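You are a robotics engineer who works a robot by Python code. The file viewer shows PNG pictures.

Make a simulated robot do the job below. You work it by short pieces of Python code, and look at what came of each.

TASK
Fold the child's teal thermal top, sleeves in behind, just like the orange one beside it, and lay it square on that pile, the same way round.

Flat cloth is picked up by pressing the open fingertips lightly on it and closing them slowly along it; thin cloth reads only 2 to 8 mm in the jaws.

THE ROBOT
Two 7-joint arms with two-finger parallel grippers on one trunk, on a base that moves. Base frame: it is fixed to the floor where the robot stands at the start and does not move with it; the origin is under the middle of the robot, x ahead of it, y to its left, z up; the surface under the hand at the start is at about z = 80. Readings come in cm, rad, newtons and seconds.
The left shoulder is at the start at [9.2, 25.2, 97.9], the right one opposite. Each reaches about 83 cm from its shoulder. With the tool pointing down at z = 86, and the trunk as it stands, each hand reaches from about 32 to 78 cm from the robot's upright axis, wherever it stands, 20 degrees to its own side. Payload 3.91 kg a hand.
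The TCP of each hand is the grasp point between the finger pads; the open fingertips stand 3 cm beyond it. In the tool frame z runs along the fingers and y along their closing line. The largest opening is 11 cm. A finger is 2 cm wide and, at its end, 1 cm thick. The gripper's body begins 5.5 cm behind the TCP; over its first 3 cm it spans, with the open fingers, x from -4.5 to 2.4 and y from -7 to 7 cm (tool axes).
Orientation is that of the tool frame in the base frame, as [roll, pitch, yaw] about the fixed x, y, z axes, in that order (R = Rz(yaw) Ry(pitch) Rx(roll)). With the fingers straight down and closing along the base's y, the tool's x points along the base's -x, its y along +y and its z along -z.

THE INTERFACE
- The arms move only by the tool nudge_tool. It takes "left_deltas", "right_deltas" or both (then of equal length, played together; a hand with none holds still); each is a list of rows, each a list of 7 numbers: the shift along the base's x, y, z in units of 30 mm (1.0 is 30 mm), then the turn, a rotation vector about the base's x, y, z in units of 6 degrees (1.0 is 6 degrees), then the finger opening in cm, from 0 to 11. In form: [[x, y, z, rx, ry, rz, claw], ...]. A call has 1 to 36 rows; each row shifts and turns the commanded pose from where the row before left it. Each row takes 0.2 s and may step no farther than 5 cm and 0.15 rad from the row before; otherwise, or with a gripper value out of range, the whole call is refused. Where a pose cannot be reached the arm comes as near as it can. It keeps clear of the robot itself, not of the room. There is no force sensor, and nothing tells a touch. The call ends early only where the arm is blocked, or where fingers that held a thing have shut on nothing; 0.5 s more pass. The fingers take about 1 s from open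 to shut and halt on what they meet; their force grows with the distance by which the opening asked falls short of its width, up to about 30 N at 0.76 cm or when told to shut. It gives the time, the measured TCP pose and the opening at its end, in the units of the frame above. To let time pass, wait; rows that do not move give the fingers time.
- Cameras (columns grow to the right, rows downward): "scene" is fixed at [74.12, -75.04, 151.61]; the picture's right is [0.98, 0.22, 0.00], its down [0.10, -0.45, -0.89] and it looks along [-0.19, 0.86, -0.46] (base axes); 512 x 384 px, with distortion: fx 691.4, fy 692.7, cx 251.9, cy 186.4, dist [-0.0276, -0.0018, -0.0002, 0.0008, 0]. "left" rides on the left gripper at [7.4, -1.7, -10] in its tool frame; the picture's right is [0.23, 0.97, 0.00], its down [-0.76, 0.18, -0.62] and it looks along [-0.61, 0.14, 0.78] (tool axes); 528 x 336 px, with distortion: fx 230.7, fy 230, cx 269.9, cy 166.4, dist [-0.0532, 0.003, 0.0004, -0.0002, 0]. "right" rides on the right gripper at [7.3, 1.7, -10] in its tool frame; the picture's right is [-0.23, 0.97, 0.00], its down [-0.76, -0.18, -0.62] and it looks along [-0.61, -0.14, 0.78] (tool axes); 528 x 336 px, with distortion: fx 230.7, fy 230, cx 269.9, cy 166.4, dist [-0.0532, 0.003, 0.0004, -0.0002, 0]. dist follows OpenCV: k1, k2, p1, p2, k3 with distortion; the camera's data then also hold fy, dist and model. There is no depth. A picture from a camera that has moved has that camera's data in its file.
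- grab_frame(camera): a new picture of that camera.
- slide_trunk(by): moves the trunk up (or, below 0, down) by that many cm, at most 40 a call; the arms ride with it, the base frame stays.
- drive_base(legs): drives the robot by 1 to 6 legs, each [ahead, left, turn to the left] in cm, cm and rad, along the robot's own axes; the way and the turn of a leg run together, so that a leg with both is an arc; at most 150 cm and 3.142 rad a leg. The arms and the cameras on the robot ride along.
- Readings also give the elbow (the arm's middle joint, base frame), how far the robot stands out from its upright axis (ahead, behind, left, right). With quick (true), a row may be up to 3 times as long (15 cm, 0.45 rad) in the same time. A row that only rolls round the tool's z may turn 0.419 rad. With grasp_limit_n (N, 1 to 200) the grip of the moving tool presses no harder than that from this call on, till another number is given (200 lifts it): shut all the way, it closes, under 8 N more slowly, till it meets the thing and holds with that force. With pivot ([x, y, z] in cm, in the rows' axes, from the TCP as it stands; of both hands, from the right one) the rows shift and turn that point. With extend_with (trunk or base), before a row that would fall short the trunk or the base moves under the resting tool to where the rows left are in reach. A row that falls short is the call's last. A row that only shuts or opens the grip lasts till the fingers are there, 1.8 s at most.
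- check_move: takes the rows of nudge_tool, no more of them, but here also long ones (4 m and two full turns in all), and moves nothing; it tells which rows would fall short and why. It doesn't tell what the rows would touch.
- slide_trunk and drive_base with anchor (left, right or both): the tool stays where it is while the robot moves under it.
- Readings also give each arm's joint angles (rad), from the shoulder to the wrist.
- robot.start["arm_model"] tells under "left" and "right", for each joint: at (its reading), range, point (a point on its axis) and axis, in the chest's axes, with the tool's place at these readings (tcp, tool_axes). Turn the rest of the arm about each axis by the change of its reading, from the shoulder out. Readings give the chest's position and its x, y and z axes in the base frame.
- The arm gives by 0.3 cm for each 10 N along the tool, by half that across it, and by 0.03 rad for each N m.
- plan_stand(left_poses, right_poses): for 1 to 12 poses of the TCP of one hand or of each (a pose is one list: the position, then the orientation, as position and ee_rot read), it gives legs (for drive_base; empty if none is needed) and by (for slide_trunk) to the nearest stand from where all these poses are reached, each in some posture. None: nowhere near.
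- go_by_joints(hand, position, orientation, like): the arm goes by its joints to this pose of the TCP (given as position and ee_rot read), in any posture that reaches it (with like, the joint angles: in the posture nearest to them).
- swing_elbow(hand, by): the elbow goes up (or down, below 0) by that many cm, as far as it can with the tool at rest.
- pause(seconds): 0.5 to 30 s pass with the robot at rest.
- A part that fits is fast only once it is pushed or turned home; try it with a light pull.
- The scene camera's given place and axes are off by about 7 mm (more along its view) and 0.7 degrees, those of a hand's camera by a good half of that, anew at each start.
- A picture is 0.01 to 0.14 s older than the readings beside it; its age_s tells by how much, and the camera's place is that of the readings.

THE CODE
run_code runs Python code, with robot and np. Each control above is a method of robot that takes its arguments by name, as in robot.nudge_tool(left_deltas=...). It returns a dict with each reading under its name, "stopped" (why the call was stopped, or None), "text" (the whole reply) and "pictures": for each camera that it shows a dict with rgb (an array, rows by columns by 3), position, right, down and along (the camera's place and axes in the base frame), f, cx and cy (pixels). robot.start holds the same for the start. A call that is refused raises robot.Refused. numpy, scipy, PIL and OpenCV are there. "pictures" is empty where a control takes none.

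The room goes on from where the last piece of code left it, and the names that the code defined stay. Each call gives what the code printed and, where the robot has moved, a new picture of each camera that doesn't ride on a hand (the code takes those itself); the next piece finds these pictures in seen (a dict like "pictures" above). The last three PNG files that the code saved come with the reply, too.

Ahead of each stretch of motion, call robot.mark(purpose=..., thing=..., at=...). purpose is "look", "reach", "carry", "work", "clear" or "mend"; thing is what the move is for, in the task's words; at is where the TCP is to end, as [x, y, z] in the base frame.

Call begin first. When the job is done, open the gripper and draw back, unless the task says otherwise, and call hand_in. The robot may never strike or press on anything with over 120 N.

Request:
begin()

```text
The code runs in /workdir/runs/start0.
time_s: 0.0
left_position: [43.08, 43.69, 108.25]
left_ee_rot: [3.14, -0.007, -3.14]
left_width: 11.01
left_joint angles: [0.595, 2.344, 0.278, 1.62, 2.358, -1.693, 0.232]
left_elbow: [13.21, 48.49, 121.59]
right_position: [42.53, -6.32, 109.85]
right_ee_rot: [3.138, -0.009, -3.137]
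right_width: 11.01
right_joint angles: [2.843, 0.354, -1.412, 1.581, -0.935, 1.897, -1.759]
right_elbow: [35.0, -33.92, 117.3]
trunk travel left (down, up): [-23.8, 27.6]
robot x, y, heading: [0.03, -0.14, 0.003]
stands out: [48.0, 32.0, 56.0, 41.0]
chest position: [7.62, 0.02, 99.15]
chest axes: [[0.8002, 0.0, -0.5997], [0.0, 1.0, 0.0], [0.5997, 0.0, 0.8002]]
at 0 s; pictures: scene
```

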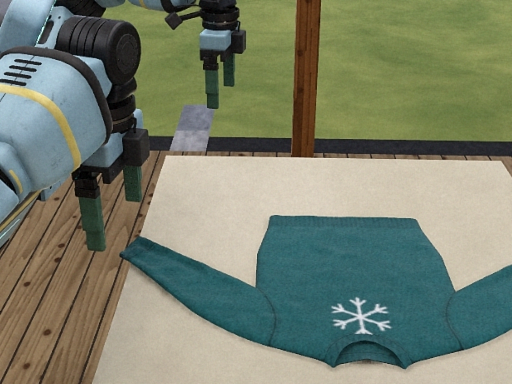

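```python
from PIL import Image
import cv2, json
print(robot.start.keys())
for k,v in robot.start.items():
    if k not in('pictures',): print(k, v)
P={}
for c in ['scene','left','right']:
    r=robot.grab_frame(camera=c)
    p=r['pictures'][c]; P[c]=p
    print(c,{k:v for k,v in p.items() if k!='rgb'})
    Image.fromarray(p['rgb']).resize((p['rgb'].shape[1]*2,p['rgb'].shape[0]*2),Image.LANCZOS).save(f'{c}0.png')
```

```text
dict_keys(['stopped', 'text', 'time_s', 'left_position', 'left_ee_rot', 'left_width', 'left_joint angles', 'left_elbow', 'right_position', 'right_ee_rot', 'right_width', 'right_joint angles', 'right_elbow', 'trunk travel left (down, up)', 'robot x, y, heading', 'stands out', 'chest position', 'chest axes', 'pictures', 'arm_model'])
stopped None
text time_s: 0.0
left_position: [43.08, 43.69, 108.25]
left_ee_rot: [3.14, -0.007, -3.14]
left_width: 11.01
left_joint angles: [0.595, 2.344, 0.278, 1.62, 2.358, -1.693, 0.232]
left_elbow: [13.21, 48.49, 121.59]
right_position: [42.53, -6.32, 109.85]
right_ee_rot: [3.138, -0.009, -3.137]
right_width: 11.01
right_joint angles: [2.843, 0.354, -1.412, 1.581, -0.935, 1.897, -1.759]
right_elbow: [35.0, -33.92, 117.3]
trunk travel left (down, up): [-23.8, 27.6]
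robot x, y, heading: [0.03, -0.14, 0.003]
stands out: [48.0, 32.0, 56.0, 41.0]
chest position: [7.62, 0.02, 99.15]
chest axes: [[0.8002, 0.0, -0.5997], [0.0, 1.0, 0.0], [0.5997, 0.0, 0.8002]]
time_s 0.0
left_position [43.08, 43.69, 108.25]
left_ee_rot [3.14, -0.007, -3.14]
left_width 11.01
left_joint angles [0.595, 2.344, 0.278, 1.62, 2.358, -1.693, 0.232]
left_elbow [13.21, 48.49, 121.59]
right_position [42.53, -6.32, 109.85]
right_ee_rot [3.138, -0.009, -3.137]
right_width 11.01
right_joint angles [2.843, 0.354, -1.412, 1.581, -0.935, 1.897, -1.759]
right_elbow [35.0, -33.92, 117.3]
trunk travel left (down, up) [-23.8, 27.6]
robot x, y, heading [0.03, -0.14, 0.003]
stands out [48.0, 32.0, 56.0, 41.0]
chest position [7.62, 0.02, 99.15]
chest axes [[0.8002, 0.0, -0.5997], [0.0, 1.0, 0.0], [0.5997, 0.0, 0.8002]]
arm_model {'left': {'at': [0.59446, 2.34328, 0.27733, 1.61967, 2.35724, -1.69279, 0.23161], 'range': [[-1.15192, 2.96706], [-0.40143, 2.56563], [-2.56563, 2.56563], [0.03491, 2.51327], [-2.86234, 2.86234], [-2.00713, 2.00713], [-3.00197, 3.00197]], 'point': [[2.0, 18.2, 0.0], [2.0, 25.2, 0.0], [-1.9, 32.35, 5.77], [-8.95, 48.46, 21.35], [-3.08, 48.36, 29.79], [11.65, 43.64, 43.82], [14.92, 43.65, 39.4]], 'axis': [[0.0, -1.0, 0.0], [0.8285, 0.0, 0.56], [0.3909, -0.7162, -0.5782], [0.6126, 0.6712, -0.4173], [-0.7053, 0.2259, -0.672], [-0.1817, -0.9738, -0.1367], [-0.5944, -0.002, 0.8042]], 'slides': [False, False, False, False, False, False, False], 'tcp': [22.94, 43.68, 28.54], 'tool_axes': [[-0.8042, -0.0023, -0.5944], [-0.003, 1.0, 0.0003], [0.5944, 0.002, -0.8042]]}, 'right': {'at': [2.84244, 0.3536, -1.41267, 1.58179, -0.93462, 1.89752, -1.75929], 'range': [[-1.15192, 2.96706], [-0.40143, 2.56563], [-2.56563, 2.56563], [0.03491, 2.51327], [-2.86234, 2.86234], [-2.00713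, 2.00713], [-3.00197, 3.00197]], 'point': [[2.0, -18.2, 0.0], [2.0, -25.2, 0.0], [4.76, -28.66, 8.95], [11.05, -33.95, 30.95], [11.36, -25.81, 37.23], [10.26, -6.38, 44.82], [13.52, -6.36, 40.39]], 'axis': [[0.0, -1.0, 0.0], [0.9556, 0.0, -0.2947], [0.2764, -0.3463, 0.8965], [-0.9598, -0.1477, 0.2389], [-0.0527, 0.9302, 0.3633], [-0.792, 0.1826, -0.5825], [0.5929, 0.003, -0.8053]], 'slides': [False, False, False, False, False, False, False], 'tcp': [21.52, -6.32, 29.52], 'tool_axes': [[-0.8052, -0.0049, -0.5929], [-0.0057, 1.0, -0.0005], [0.5929, 0.003, -0.8053]]}}
scene {'position': array([ 74.12, -75.04, 151.61]), 'right': array([0.9758, 0.2185, 0.    ]), 'down': array([ 0.1014, -0.453 , -0.8857]), 'along': array([-0.1935,  0.8643, -0.4642]), 'f': 691.4, 'cx': 251.9, 'cy': 186.4, 'fy': 692.7, 'dist': array([-0.0276, -0.0018, -0.0002,  0.0008,  0.    ]), 'model': 'radial', 'age_s': 0.071}
left {'position': array([ 35.79,  41.86, 118.33]), 'right': array([-0.2295,  0.9733,  0.0018]), 'down': array([0.7658, 0.1795, 0.6176]), 'along': array([ 0.6008,  0.1431, -0.7865]), 'f': 230.7, 'cx': 269.9, 'cy': 166.4, 'fy': 230.0, 'dist': array([-0.0532,  0.003 ,  0.0004, -0.0002,  0.    ]), 'model': 'radial', 'age_s': 0.028}
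right {'position': array([ 35.24,  -4.74, 119.98]), 'right': array([ 0.2224,  0.975 , -0.0012]), 'down': array([ 0.7681, -0.1744,  0.6161]), 'along': array([ 0.6005, -0.1379, -0.7877]), 'f': 230.7, 'cx': 269.9, 'cy': 166.4, 'fy': 230.0, 'dist': array([-0.0532,  0.003 ,  0.0004, -0.0002,  0.    ]), 'model': 'radial', 'age_s': 0.047}
at 0 s; pictures: scene0.png, left0.png, right0.png
```

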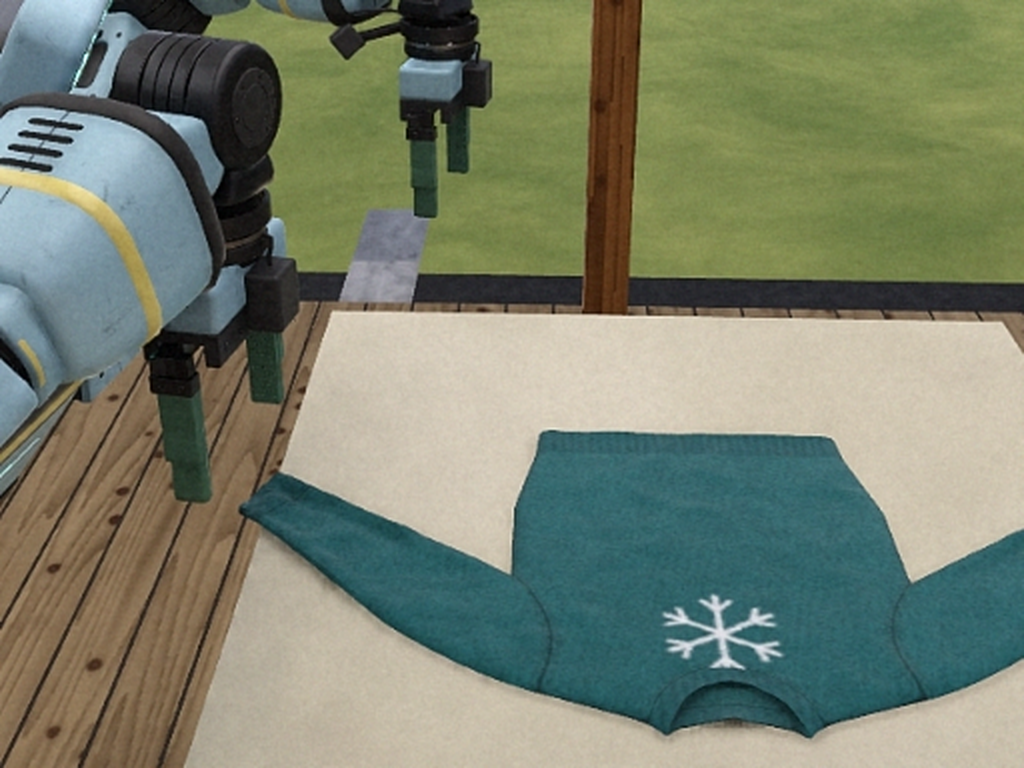

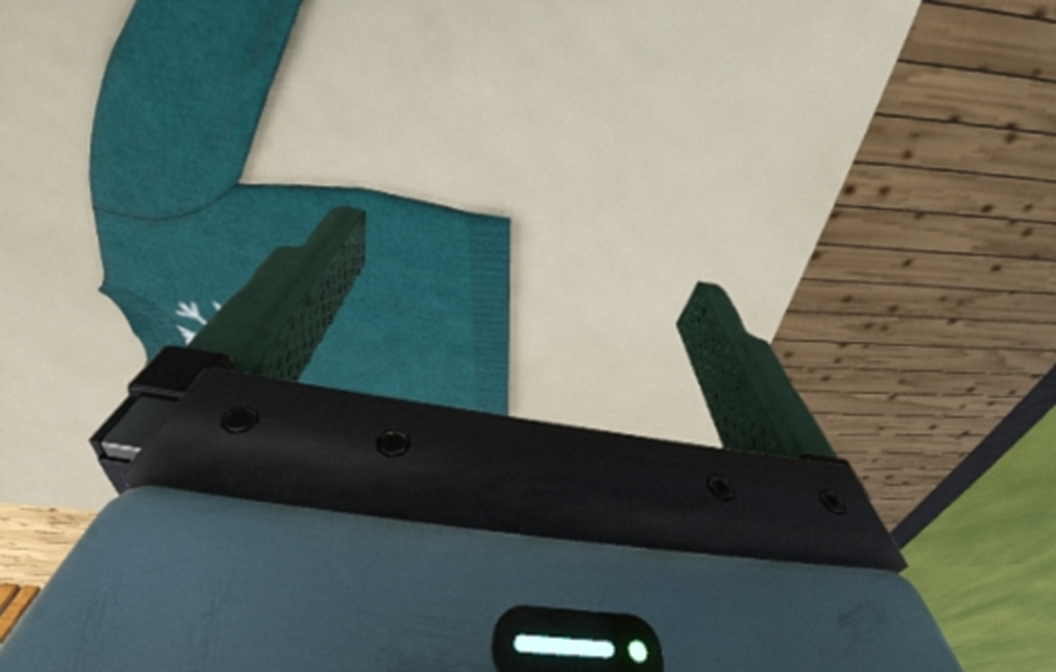

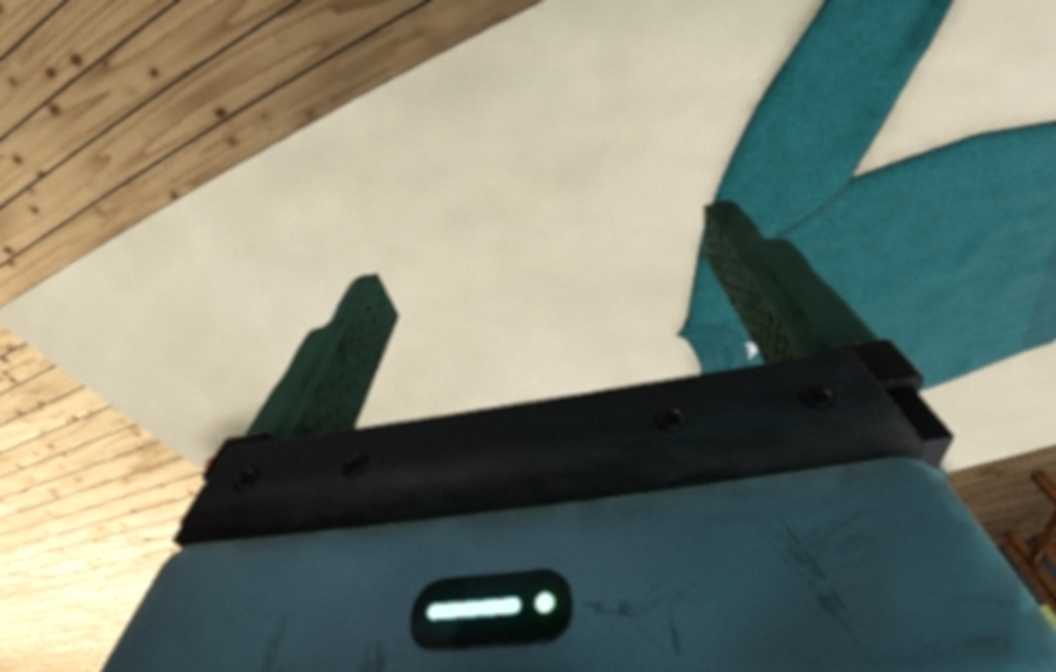

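```python
from scipy.spatial.transform import Rotation as Rot
def K(p): return np.array([[p['f'],0,p['cx']],[0,p['fy'],p['cy']],[0,0,1.]])
def Rc(p): return np.array([p['right'],p['down'],p['along']])
def proj(p,X):
    X=np.asarray(X,float); sh=X.shape[:-1]
    c=(X.reshape(-1,3)-p['position'])@Rc(p).T
    z=c[:,2]; x=c[:,0]/z; y=c[:,1]/z
    k1,k2,p1,p2,k3=p['dist']; r2=x*x+y*y
    f=1+k1*r2+k2*r2*r2+k3*r2**3
    xd=x*f+2*p1*x*y+p2*(r2+2*x*x); yd=y*f+p1*(r2+2*y*y)+2*p2*x*y
    u=np.stack([xd*p['f']+p['cx'],yd*p['fy']+p['cy']],-1)
    u[(z<=0.1)|(r2>4)]=-1e4
    return u.reshape(sh+(2,))
def ray(p,u,v):
    n=cv2.undistortPointsIter(np.array([[[u,v]]],float),K(p),np.array(p['dist'],float),None,None,(3,50,1e-9))[0,0]
    d=Rc(p).T@np.array([n[0],n[1],1.]); return d/np.linalg.norm(d)
def bp(p,u,v,z=80.):
    d=ray(p,u,v); o=np.array(p['position']); return o+d*(z-o[2])/d[2]
def tri(obs):
    A=np.zeros((3,3));b=np.zeros(3)
    for p,u,v in obs:
        d=ray(p,u,v);M=np.eye(3)-np.outer(d,d);A+=M;b+=M@p['position']
    X=np.linalg.solve(A,b)
    return X,[np.round(proj(p,X)-[u,v],1) for p,u,v in obs]
def ortho(p,z=80.,xr=(20,130),yr=(-70,80),s=6,grid=10):
    # up = +x, left=+y
    xs=np.arange(xr[1],xr[0],-1/s); ys=np.arange(yr[1],yr[0],-1/s)
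    Y,X=np.meshgrid(ys,xs)
    u=proj(p,np.stack([X,Y,np.full_like(X,z)],-1)).astype(np.float32)
    im=cv2.remap(p['rgb'],u[...,0],u[...,1],cv2.INTER_CUBIC)
    im=np.ascontiguousarray(im)
    if grid:
        ov=im.copy()
        for x in np.arange(np.ceil(xr[0]/grid)*grid,xr[1],grid):
            r=int(round((xr[1]-x)*s)); cv2.line(ov,(0,r),(im.shape[1],r),(255,0,0),1); cv2.putText(im,f'{x:.0f}',(2,r-2),0,0.4,(255,255,0),1);cv2.putText(ov,f'{x:.0f}',(2,r-2),0,0.4,(255,255,0),1)
        for y in np.arange(np.ceil(yr[0]/grid)*grid,yr[1],grid):
            c=int(round((yr[1]-y)*s)); cv2.line(ov,(c,0),(c,im.shape[0]),(255,0,0),1); cv2.putText(im,f'{y:.0f}',(c+2,12),0,0.4,(255,255,0),1);cv2.putText(ov,f'{y:.0f}',(c+2,12),0,0.4,(255,255,0),1)
        im=cv2.addWeighted(im,0.7,ov,0.3,0)
    return im
def save(im,n): Image.fromarray(im).save(n)
for c in P: save(ortho(P[c]),f'o_{c}.png')
```

```text
at 0 s; pictures: o_scene.png, o_left.png, o_right.png
```

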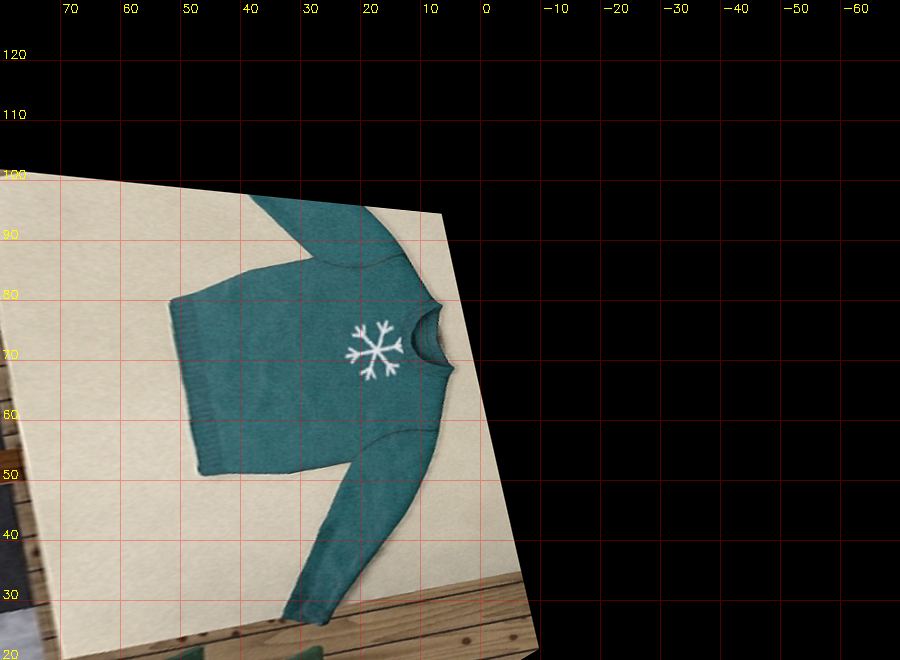

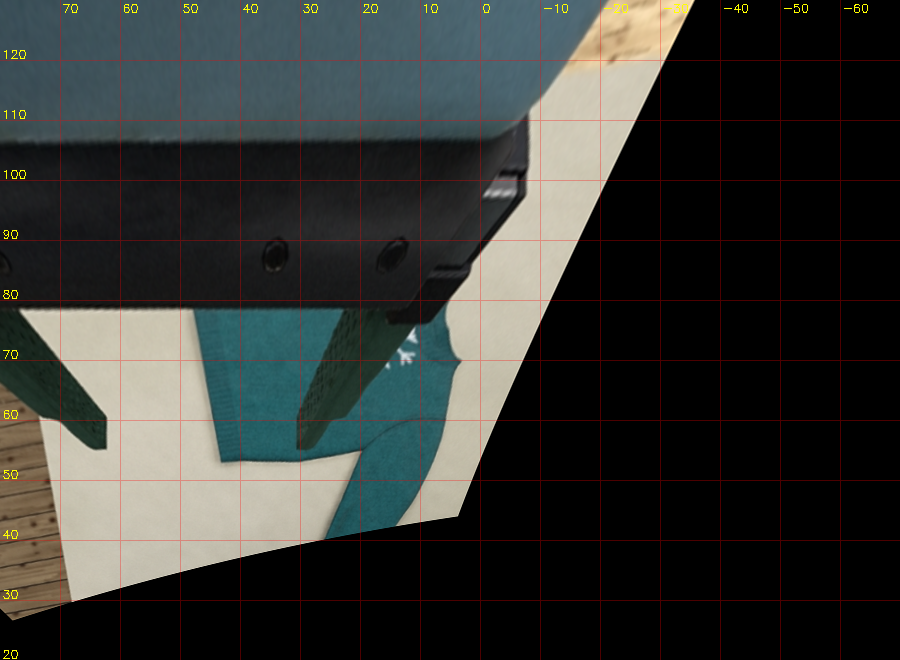

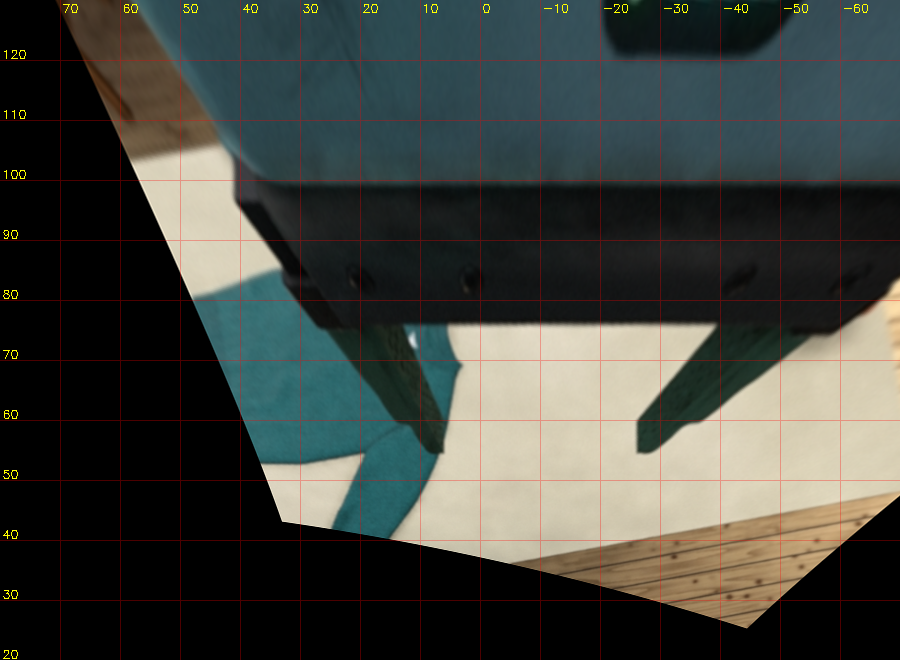

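```python
from scipy.spatial.transform import Slerp
S=dict(robot.start)
def upd(r):
    for k,v in r.items():
        if k not in('pictures',): S[k]=v
    return r
def pos(h): return np.array(S[h+'_position'],float)
def rot(h): return Rot.from_euler('xyz',S[h+'_ee_rot'])
R0=Rot.from_euler('xyz',[np.pi,0,np.pi])
def ori(yaw=0,pitch=0,roll=0):
    # yaw about z (deg); pitch>0: fingers point forward (along yawed x); roll>0: fingers point to yawed +y
    return Rot.from_euler('z',yaw,degrees=True)*Rot.from_euler('y',-pitch,degrees=True)*Rot.from_euler('x',roll,degrees=True)*R0
W={'left':11.,'right':11.}
def seg(p0,r0,w0,p1,r1,w1,n,ease=False):
    out=[];dv=(r1*r0.inv()).as_rotvec()
    for i in range(1,n+1):
        t=i/n
        if ease: t=0.5*t+0.5*(0.5-0.5*np.cos(np.pi*t))
        out.append((p0+(np.array(p1)-p0)*t,Rot.from_rotvec(dv*t)*r0,w0+(w1-w0)*t))
    return out
def torows(h,traj,start=None):
    p,r=(pos(h),rot(h)) if start is None else start
    rows=[]
    for q,s,w in traj:
        q=np.array(q,float)
        rows.append([*map(float,(q-p)/3),*map(float,np.degrees((s*r.inv()).as_rotvec())/6),float(np.clip(w,0,11))]); p,r=q,s
    return rows
def plan(wps,step=3.5,astep=0.11,ease=True):
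    # wps: list of dict(hand->(p,R,w)), optional n
    hands=[h for h in('left','right') if any(h in w for w in wps)]
    cur={h:(pos(h),rot(h),W[h]) for h in hands}; T={h:[] for h in hands}
    for w in wps:
        n=w.get('n',1); tg={}
        for h in hands:
            t=w.get(h,cur[h]); t=tuple(cur[h][i] if t[i] is None else t[i] for i in range(3)); tg[h]=(np.array(t[0],float),t[1],t[2])
            n=max(n,int(np.ceil(np.linalg.norm(tg[h][0]-cur[h][0])/w.get('step',step))),int(np.ceil((tg[h][1]*cur[h][1].inv()).magnitude()/astep)))
        for h in hands:
            T[h]+=seg(*cur[h],*tg[h],n,ease=w.get('ease',ease)); cur[h]=tg[h]
    return T
def brief(r):
    print('t',r.get('time_s'),'stopped',r.get('stopped'))
    for h in('left','right'): print(' ',h,S[h+'_position'],S[h+'_ee_rot'],S[h+'_width'],'elbow',S[h+'_elbow'],S[h+'_joint angles'])
    print('  base',S['robot x, y, heading'],'chest',S['chest position'],S['trunk travel left (down, up)'])
def run(T,quiet=False,**kw):
    rows={h+'_deltas':torows(h,T[h]) for h in T}; n=len(next(iter(rows.values())))
    for i in range(0,n,36):
        r=upd(robot.nudge_tool(**{k:v[i:i+36] for k,v in rows.items()},**kw))
        if r['stopped']: print(r['text']); break
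    for h in T: W[h]=T[h][-1][2]
    if not quiet: brief(r)
    return r
def check(T):
    rows={h+'_deltas':torows(h,T[h]) for h in T}; n=len(next(iter(rows.values())))
    if n>36:
        idx=np.unique(np.linspace(0,n-1,36).round().astype(int)); rows={h+'_deltas':torows(h,[T[h][i] for i in idx]) for h in T}
    r=robot.check_move(**rows); print(n,'rows:',r['text']); return r
ALL=[]
def grab(c,name=None,sc=2):
    p=robot.grab_frame(camera=c)['pictures'][c]; P[c]=p; ALL.append((c,p))
    if name: Image.fromarray(p['rgb']).resize((p['rgb'].shape[1]*sc,p['rgb'].shape[0]*sc),Image.LANCZOS).save(name)
    return p
P0=dict(P)
T=plan([{'left':([56,35,122],ori(-8,25),11),'right':([58,-32,118],ori(-15,22),11)}])
check(T)
```

```text
9 rows: every row is in reach
at 0 s; pictures: scene
```

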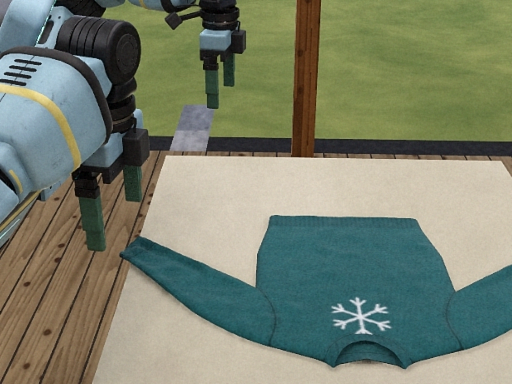

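```python
robot.mark(purpose='look',thing='orange top on its pile and the teal top',at=[58,-32,118])
run(T)
grab('left','l.png');grab('right','r.png')
a=ortho(P['left'],xr=(20,140),yr=(-90,80),s=5);b=ortho(P['right'],xr=(20,140),yr=(-90,80),s=5)
save(np.vstack([a,b]),'o.png')
```

```text
t 2.3 stopped None
  left [56.04, 34.96, 121.97] [3.14, 0.435, 2.998] 11.01 elbow [22.69, 42.71, 123.02] [0.216, 2.52, 0.887, 1.096, 2.218, -1.635, 0.175]
  right [58.02, -32.1, 117.98] [-3.141, 0.381, 2.883] 11.01 elbow [30.69, -42.99, 116.31] [2.916, 0.651, -1.515, 1.173, -1.506, 1.958, -2.375]
  base [0.03, -0.14, 0.003] chest [7.65, -0.03, 99.09] [-23.8, 27.6]
at 2 s; pictures: scene, l.png, r.png, o.png
```

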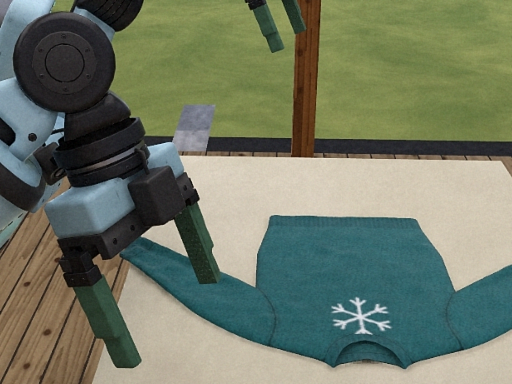

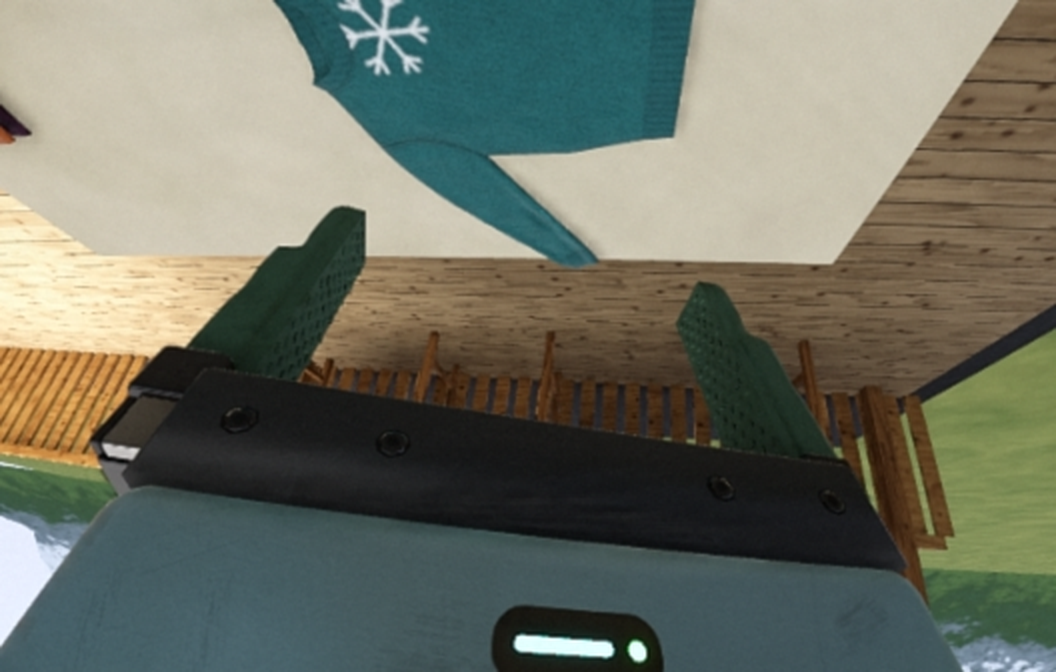

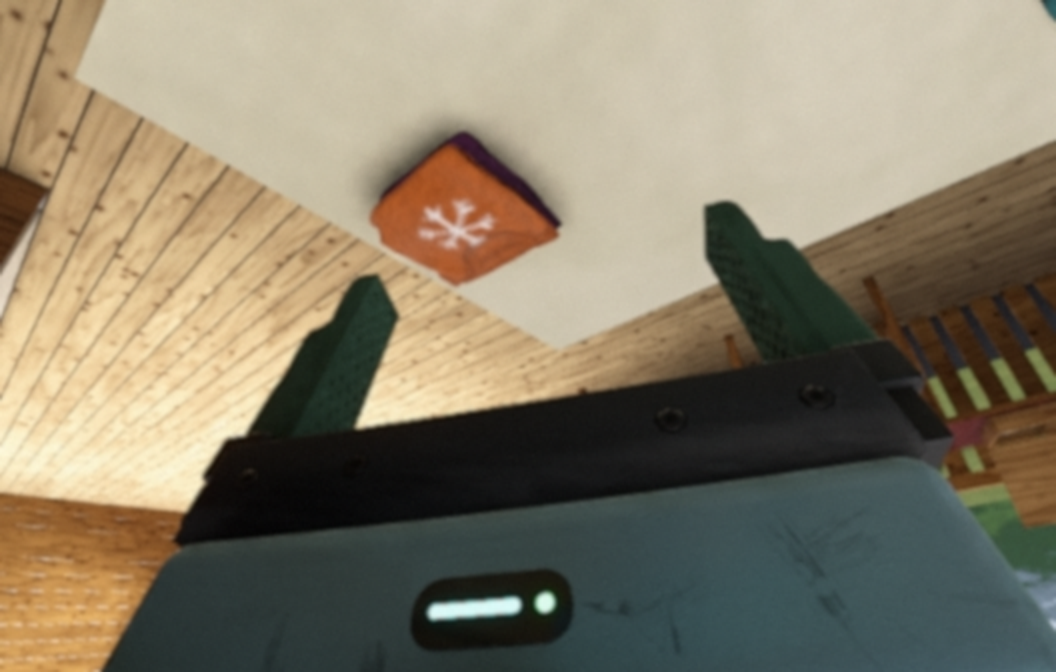

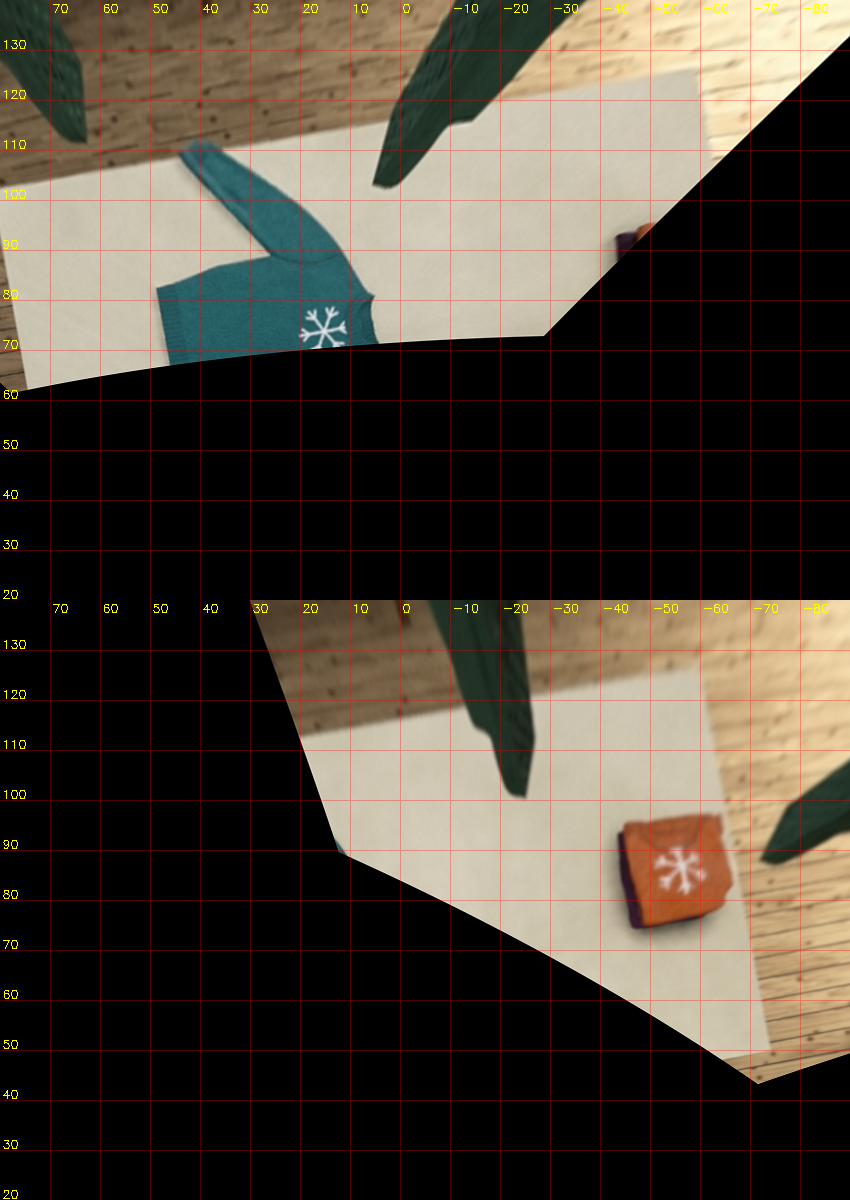

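```python
def avg(c,n=6):
    ps=[robot.grab_frame(camera=c)['pictures'][c] for _ in range(n)]
    p=dict(ps[-1]); p['rgb']=np.mean([q['rgb'].astype(float) for q in ps],0).round().astype(np.uint8); P[c]=p; return p
def crop(p,u0,v0,u1,v1,sc,name=None):
    im=cv2.resize(p['rgb'][v0:v1,u0:u1],None,fx=sc,fy=sc,interpolation=cv2.INTER_CUBIC)
    if name: save(im,name)
    return im
pr1=avg('right');pl1=avg('left')
crop(pr1,170,50,300,160,8,'a.png')
save(ortho(pr1,z=84,xr=(65,105),yr=(-75,-35),s=22,grid=5),'b.png')
crop(pl1,0,35,50,90,12,'c.png')
```

```text
at 2 s; pictures: a.png, b.png, c.png
```

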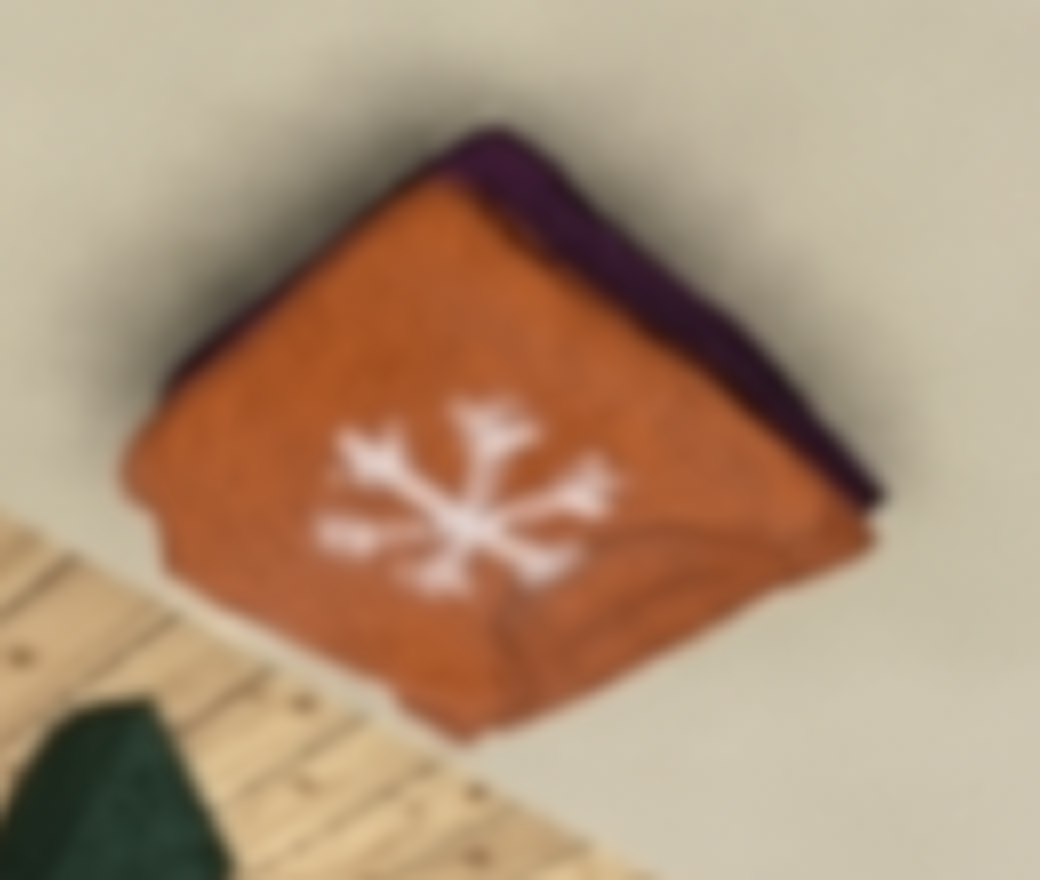

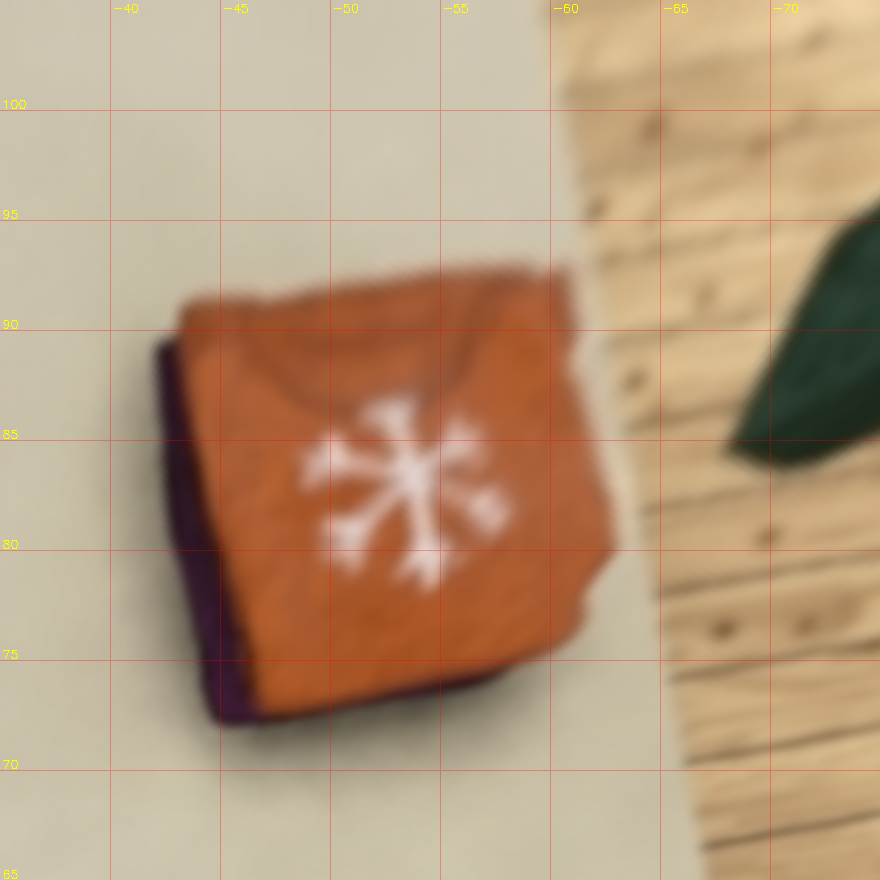

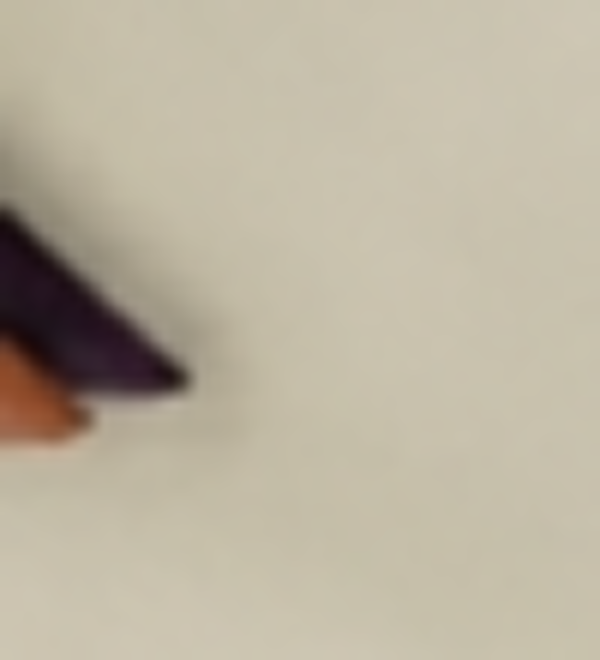

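```python
ps1=avg('scene')
def gcrop(p,u0,v0,u1,v1,sc,step=10,gain=1.0):
    im=cv2.resize(p['rgb'][v0:v1,u0:u1],None,fx=sc,fy=sc,interpolation=cv2.INTER_CUBIC)
    im=np.clip(im.astype(float)*gain,0,255).astype(np.uint8)
    for u in range(int(np.ceil(u0/step)*step),u1,step):
        c=int((u-u0+0.5)*sc); cv2.line(im,(c,0),(c,6),(255,0,0),1); cv2.putText(im,str(u),(c-10,18),0,0.35,(255,0,0),1)
    for v in range(int(np.ceil(v0/step)*step),v1,step):
        c=int((v-v0+0.5)*sc); cv2.line(im,(0,c),(6,c),(255,0,0),1); cv2.putText(im,str(v),(8,c+4),0,0.35,(255,0,0),1)
    return im
save(gcrop(ps1,240,200,480,384,5,20,1.3),'a.png')
save(gcrop(P0['left'],30,70,280,200,5,20,1.3),'b.png')
save(gcrop(pl1,120,0,360,145,5,20,1.3),'c.png')
```

```text
at 2 s; pictures: a.png, b.png, c.png
```

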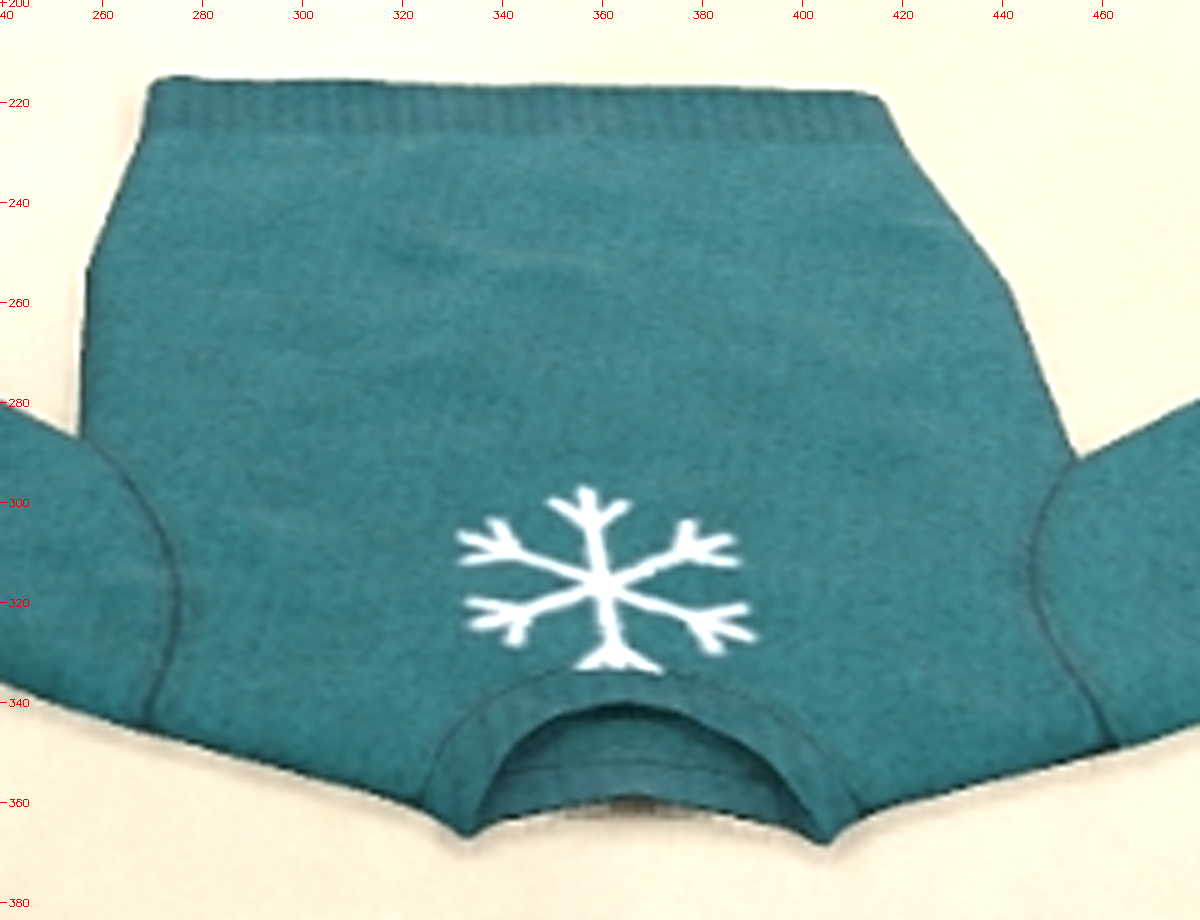

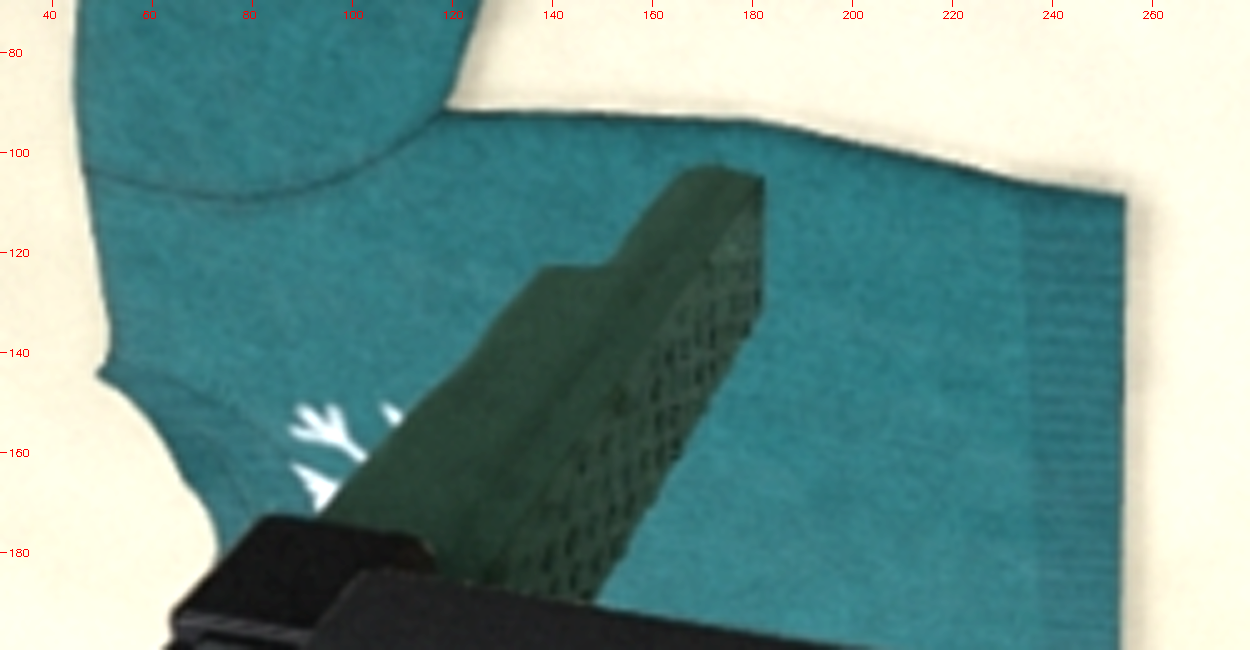

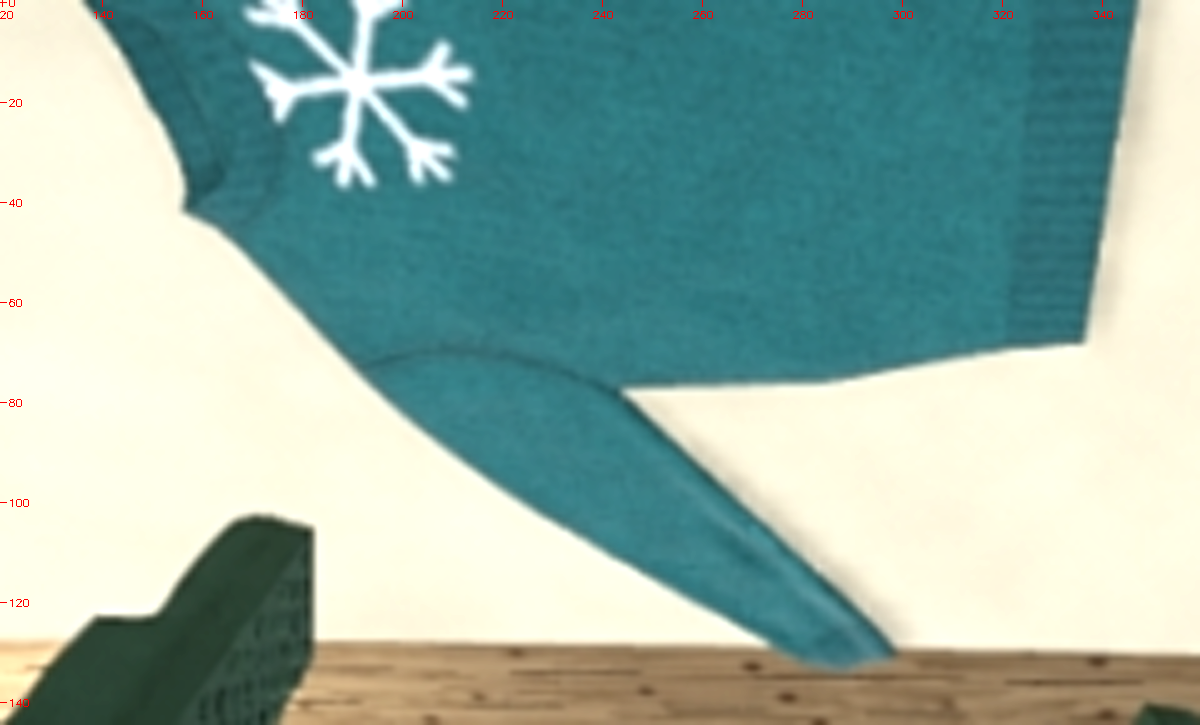

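```python
from scipy.optimize import least_squares
views={'s':(P0['scene'],'scene'),'l0':(P0['left'],'left'),'l1':(pl1,'left'),'r0':(P0['right'],'right'),'r1':(pr1,'right')}
obs={'hemN':{'s':(269.7,215.5),'l0':(254.7,108.9)},
'hemF':{'s':(415.5,218.5),'l1':(336.5,68.1)},
'pitN':{'s':(255.3,287.1),'l0':(118.3,91.3),'r0':(425.5,88.5)},
'pitF':{'s':(455.3,291.7),'l1':(243.7,77.1)},
'shN':{'s':(268.7,345.1),'l0':(46.3,103.5)},
'shF':{'s':(462.7,349.1),'l1':(191.9,73.5)},
'nkN':{'s':(332.9,367.3),'l0':(48.7,144.5),'r0':(339,166.5)},
'nkF':{'s':(404.9,368.9),'l1':(155.9,41.7)},
'flake':{'s':(359.9,316.5),'l1':(191.1,15.9)},
'T_NL':{'s':(165.5,155.5)},'T_FL':{'s':(501,160.5),'l1':(417,131.5)},'T_FR':{'l1':(47,126),'r1':(278.5,174.5)},'T_NR':{'r1':(37,37.5)},
'orA':{'l1':(7.2,69.5),'r1':(279,117)},'puA':{'l1':(15.3,66.2),'r1':(280,111.5)}}
def corr(p,e):
    q=dict(p); R=Rc(p); q['position']=np.array(p['position'])+R.T@e[:3]
    R2=Rot.from_rotvec(np.radians(e[3:])).as_matrix()@R
    q['right'],q['down'],q['along']=R2; return q
names=list(obs)
X0=np.array([bp(views[list(obs[n])[-1]][0],*obs[n][list(obs[n])[-1]],80.5) for n in names])
cams=['scene','left','right']
def res(x):
    E=dict(zip(cams,x[:18].reshape(3,6))); zt=x[18]; X=x[19:].reshape(-1,3); r=[]
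    for n,Xi in zip(names,X):
        for v,uv in obs[n].items():
            r+=list((proj(corr(views[v][0],E[views[v][1]]),Xi)-uv)/0.7)
        if n.startswith('T_'): r.append((Xi[2]-zt)/0.05)
        elif n=='flake': r.append((Xi[2]-zt-1.0)/0.5)
        elif n not in('orA','puA'): r.append((Xi[2]-zt-0.6)/0.3)
    r+=list(E['scene']/[.5,.5,.9,.5,.5,.5]);r+=list(E['left']/[.3,.3,.4,.3,.3,.3]);r+=list(E['right']/[.3,.3,.4,.3,.3,.3]); r.append((zt-80)/1.5)
    return np.array(r)
sol=least_squares(res,np.r_[np.zeros(18),80,X0.ravel()])
E=dict(zip(cams,sol.x[:18].reshape(3,6)));print({k:v.round(2) for k,v in E.items()},'zt',sol.x[18],sol.cost)
cov=np.linalg.inv(sol.jac.T@sol.jac);print('sd zt',cov[18,18]**.5)
F=dict(zip(names,sol.x[19:].reshape(-1,3)))
for n in F: print(n,F[n].round(1))
def ang(a,b): d=F[b]-F[a]; return np.degrees(np.arctan2(d[1],d[0])).round(1),np.linalg.norm(d[:2]).round(1)
print(ang('hemN','hemF'),ang('pitN','pitF'),ang('shN','shF'),ang('nkN','nkF'),ang('T_NL','T_FL'),ang('T_NR','T_FR'),ang('T_NR','T_NL'))
def pose(p,R): return [*map(float,p),*map(float,R.as_euler('xyz'))]
for pit in(0,15,25):
    r=robot.plan_stand(left_poses=[pose([87,14,83],ori(10,pit))],right_poses=[pose([63,9,83],ori(10,0))]); print(pit,r['text'])
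```

```text
{'scene': array([ 0.32,  0.05, -0.07,  0.79, -0.48,  0.55]), 'left': array([ 0.04, -0.16, -0.26, -0.17, -0.32,  0.43]), 'right': array([-0.13,  0.29, -0.38, -0.01,  0.25, -0.18])} zt 79.01951123784102 13.11653659953511
sd zt 0.4225191538159289
hemN [52.8 43.4 79.7]
hemF [81.8 49.  79.8]
pitN [55.1 19.5 79.6]
pitF [88.8 26.1 79.6]
shN [60.3  5.6 79.6]
shF [89.5 11.8 79.4]
nkN [70.3  3.  79.5]
nkF [80.9  5.  79.6]
flake [73.4 15.3 79.9]
T_NL [23.  66.1 79. ]
T_FL [101.7  82.8  79. ]
T_FR [128.1 -61.1  79. ]
T_NR [ 49.5 -75.2  79. ]
orA [ 92.9 -44.3  82. ]
puA [ 93.8 -44.1  79.5]
(np.float64(11.0), np.float64(29.5)) (np.float64(11.1), np.float64(34.4)) (np.float64(11.9), np.float64(29.9)) (np.float64(10.9), np.float64(10.8)) (np.float64(12.0), np.float64(80.4)) (np.float64(10.2), np.float64(79.8)) (np.float64(100.6), np.float64(143.8))
0 legs: [[30.0, -7.5, 0.0]]
by: 10.0
15 legs: [[22.5, 0.0, 0.0]]
by: 0.0
25 legs: [[22.5, 0.0, 0.0]]
by: 0.0
at 2 s; pictures: scene
```

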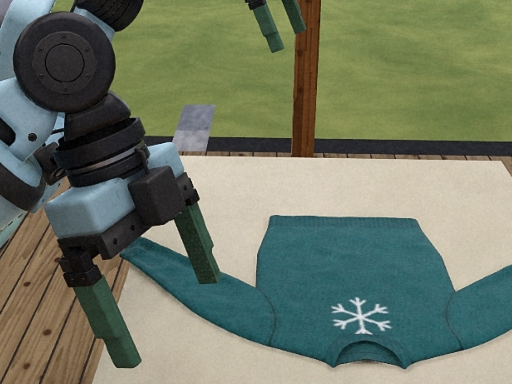

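```python
def C(c,p=None): return corr(P[c] if p is None else p,E[c])
save(gcrop(P0['scene'],0,120,180,384,4,20,1.2),'a.png');save(gcrop(ps1,0,120,180,384,4,20,1.2),'b.png')
cs=C('scene',ps1)
for z in(0,10,20,30,40,60): print(z,[bp(cs,*uv,z).round(0) for uv in[(0,245),(20,220),(38,198)]])
print(S['stands out'])
```

```text
0 [array([-71., 127.,   0.]), array([-72., 146.,   0.]), array([-74., 165.,   0.])]
10 [array([-61., 114.,  10.]), array([-63., 132.,  10.]), array([-64., 150.,  10.])]
20 [array([-51., 101.,  20.]), array([-53., 117.,  20.]), array([-55., 134.,  20.])]
30 [array([-42.,  87.,  30.]), array([-43., 103.,  30.]), array([-45., 118.,  30.])]
40 [array([-32.,  74.,  40.]), array([-34.,  88.,  40.]), array([-35., 102.,  40.])]
60 [array([-13.,  47.,  60.]), array([-14.,  59.,  60.]), array([-15.,  70.,  60.])]
[62.0, 32.0, 50.0, 50.0]
at 2 s; pictures: a.png, b.png
```

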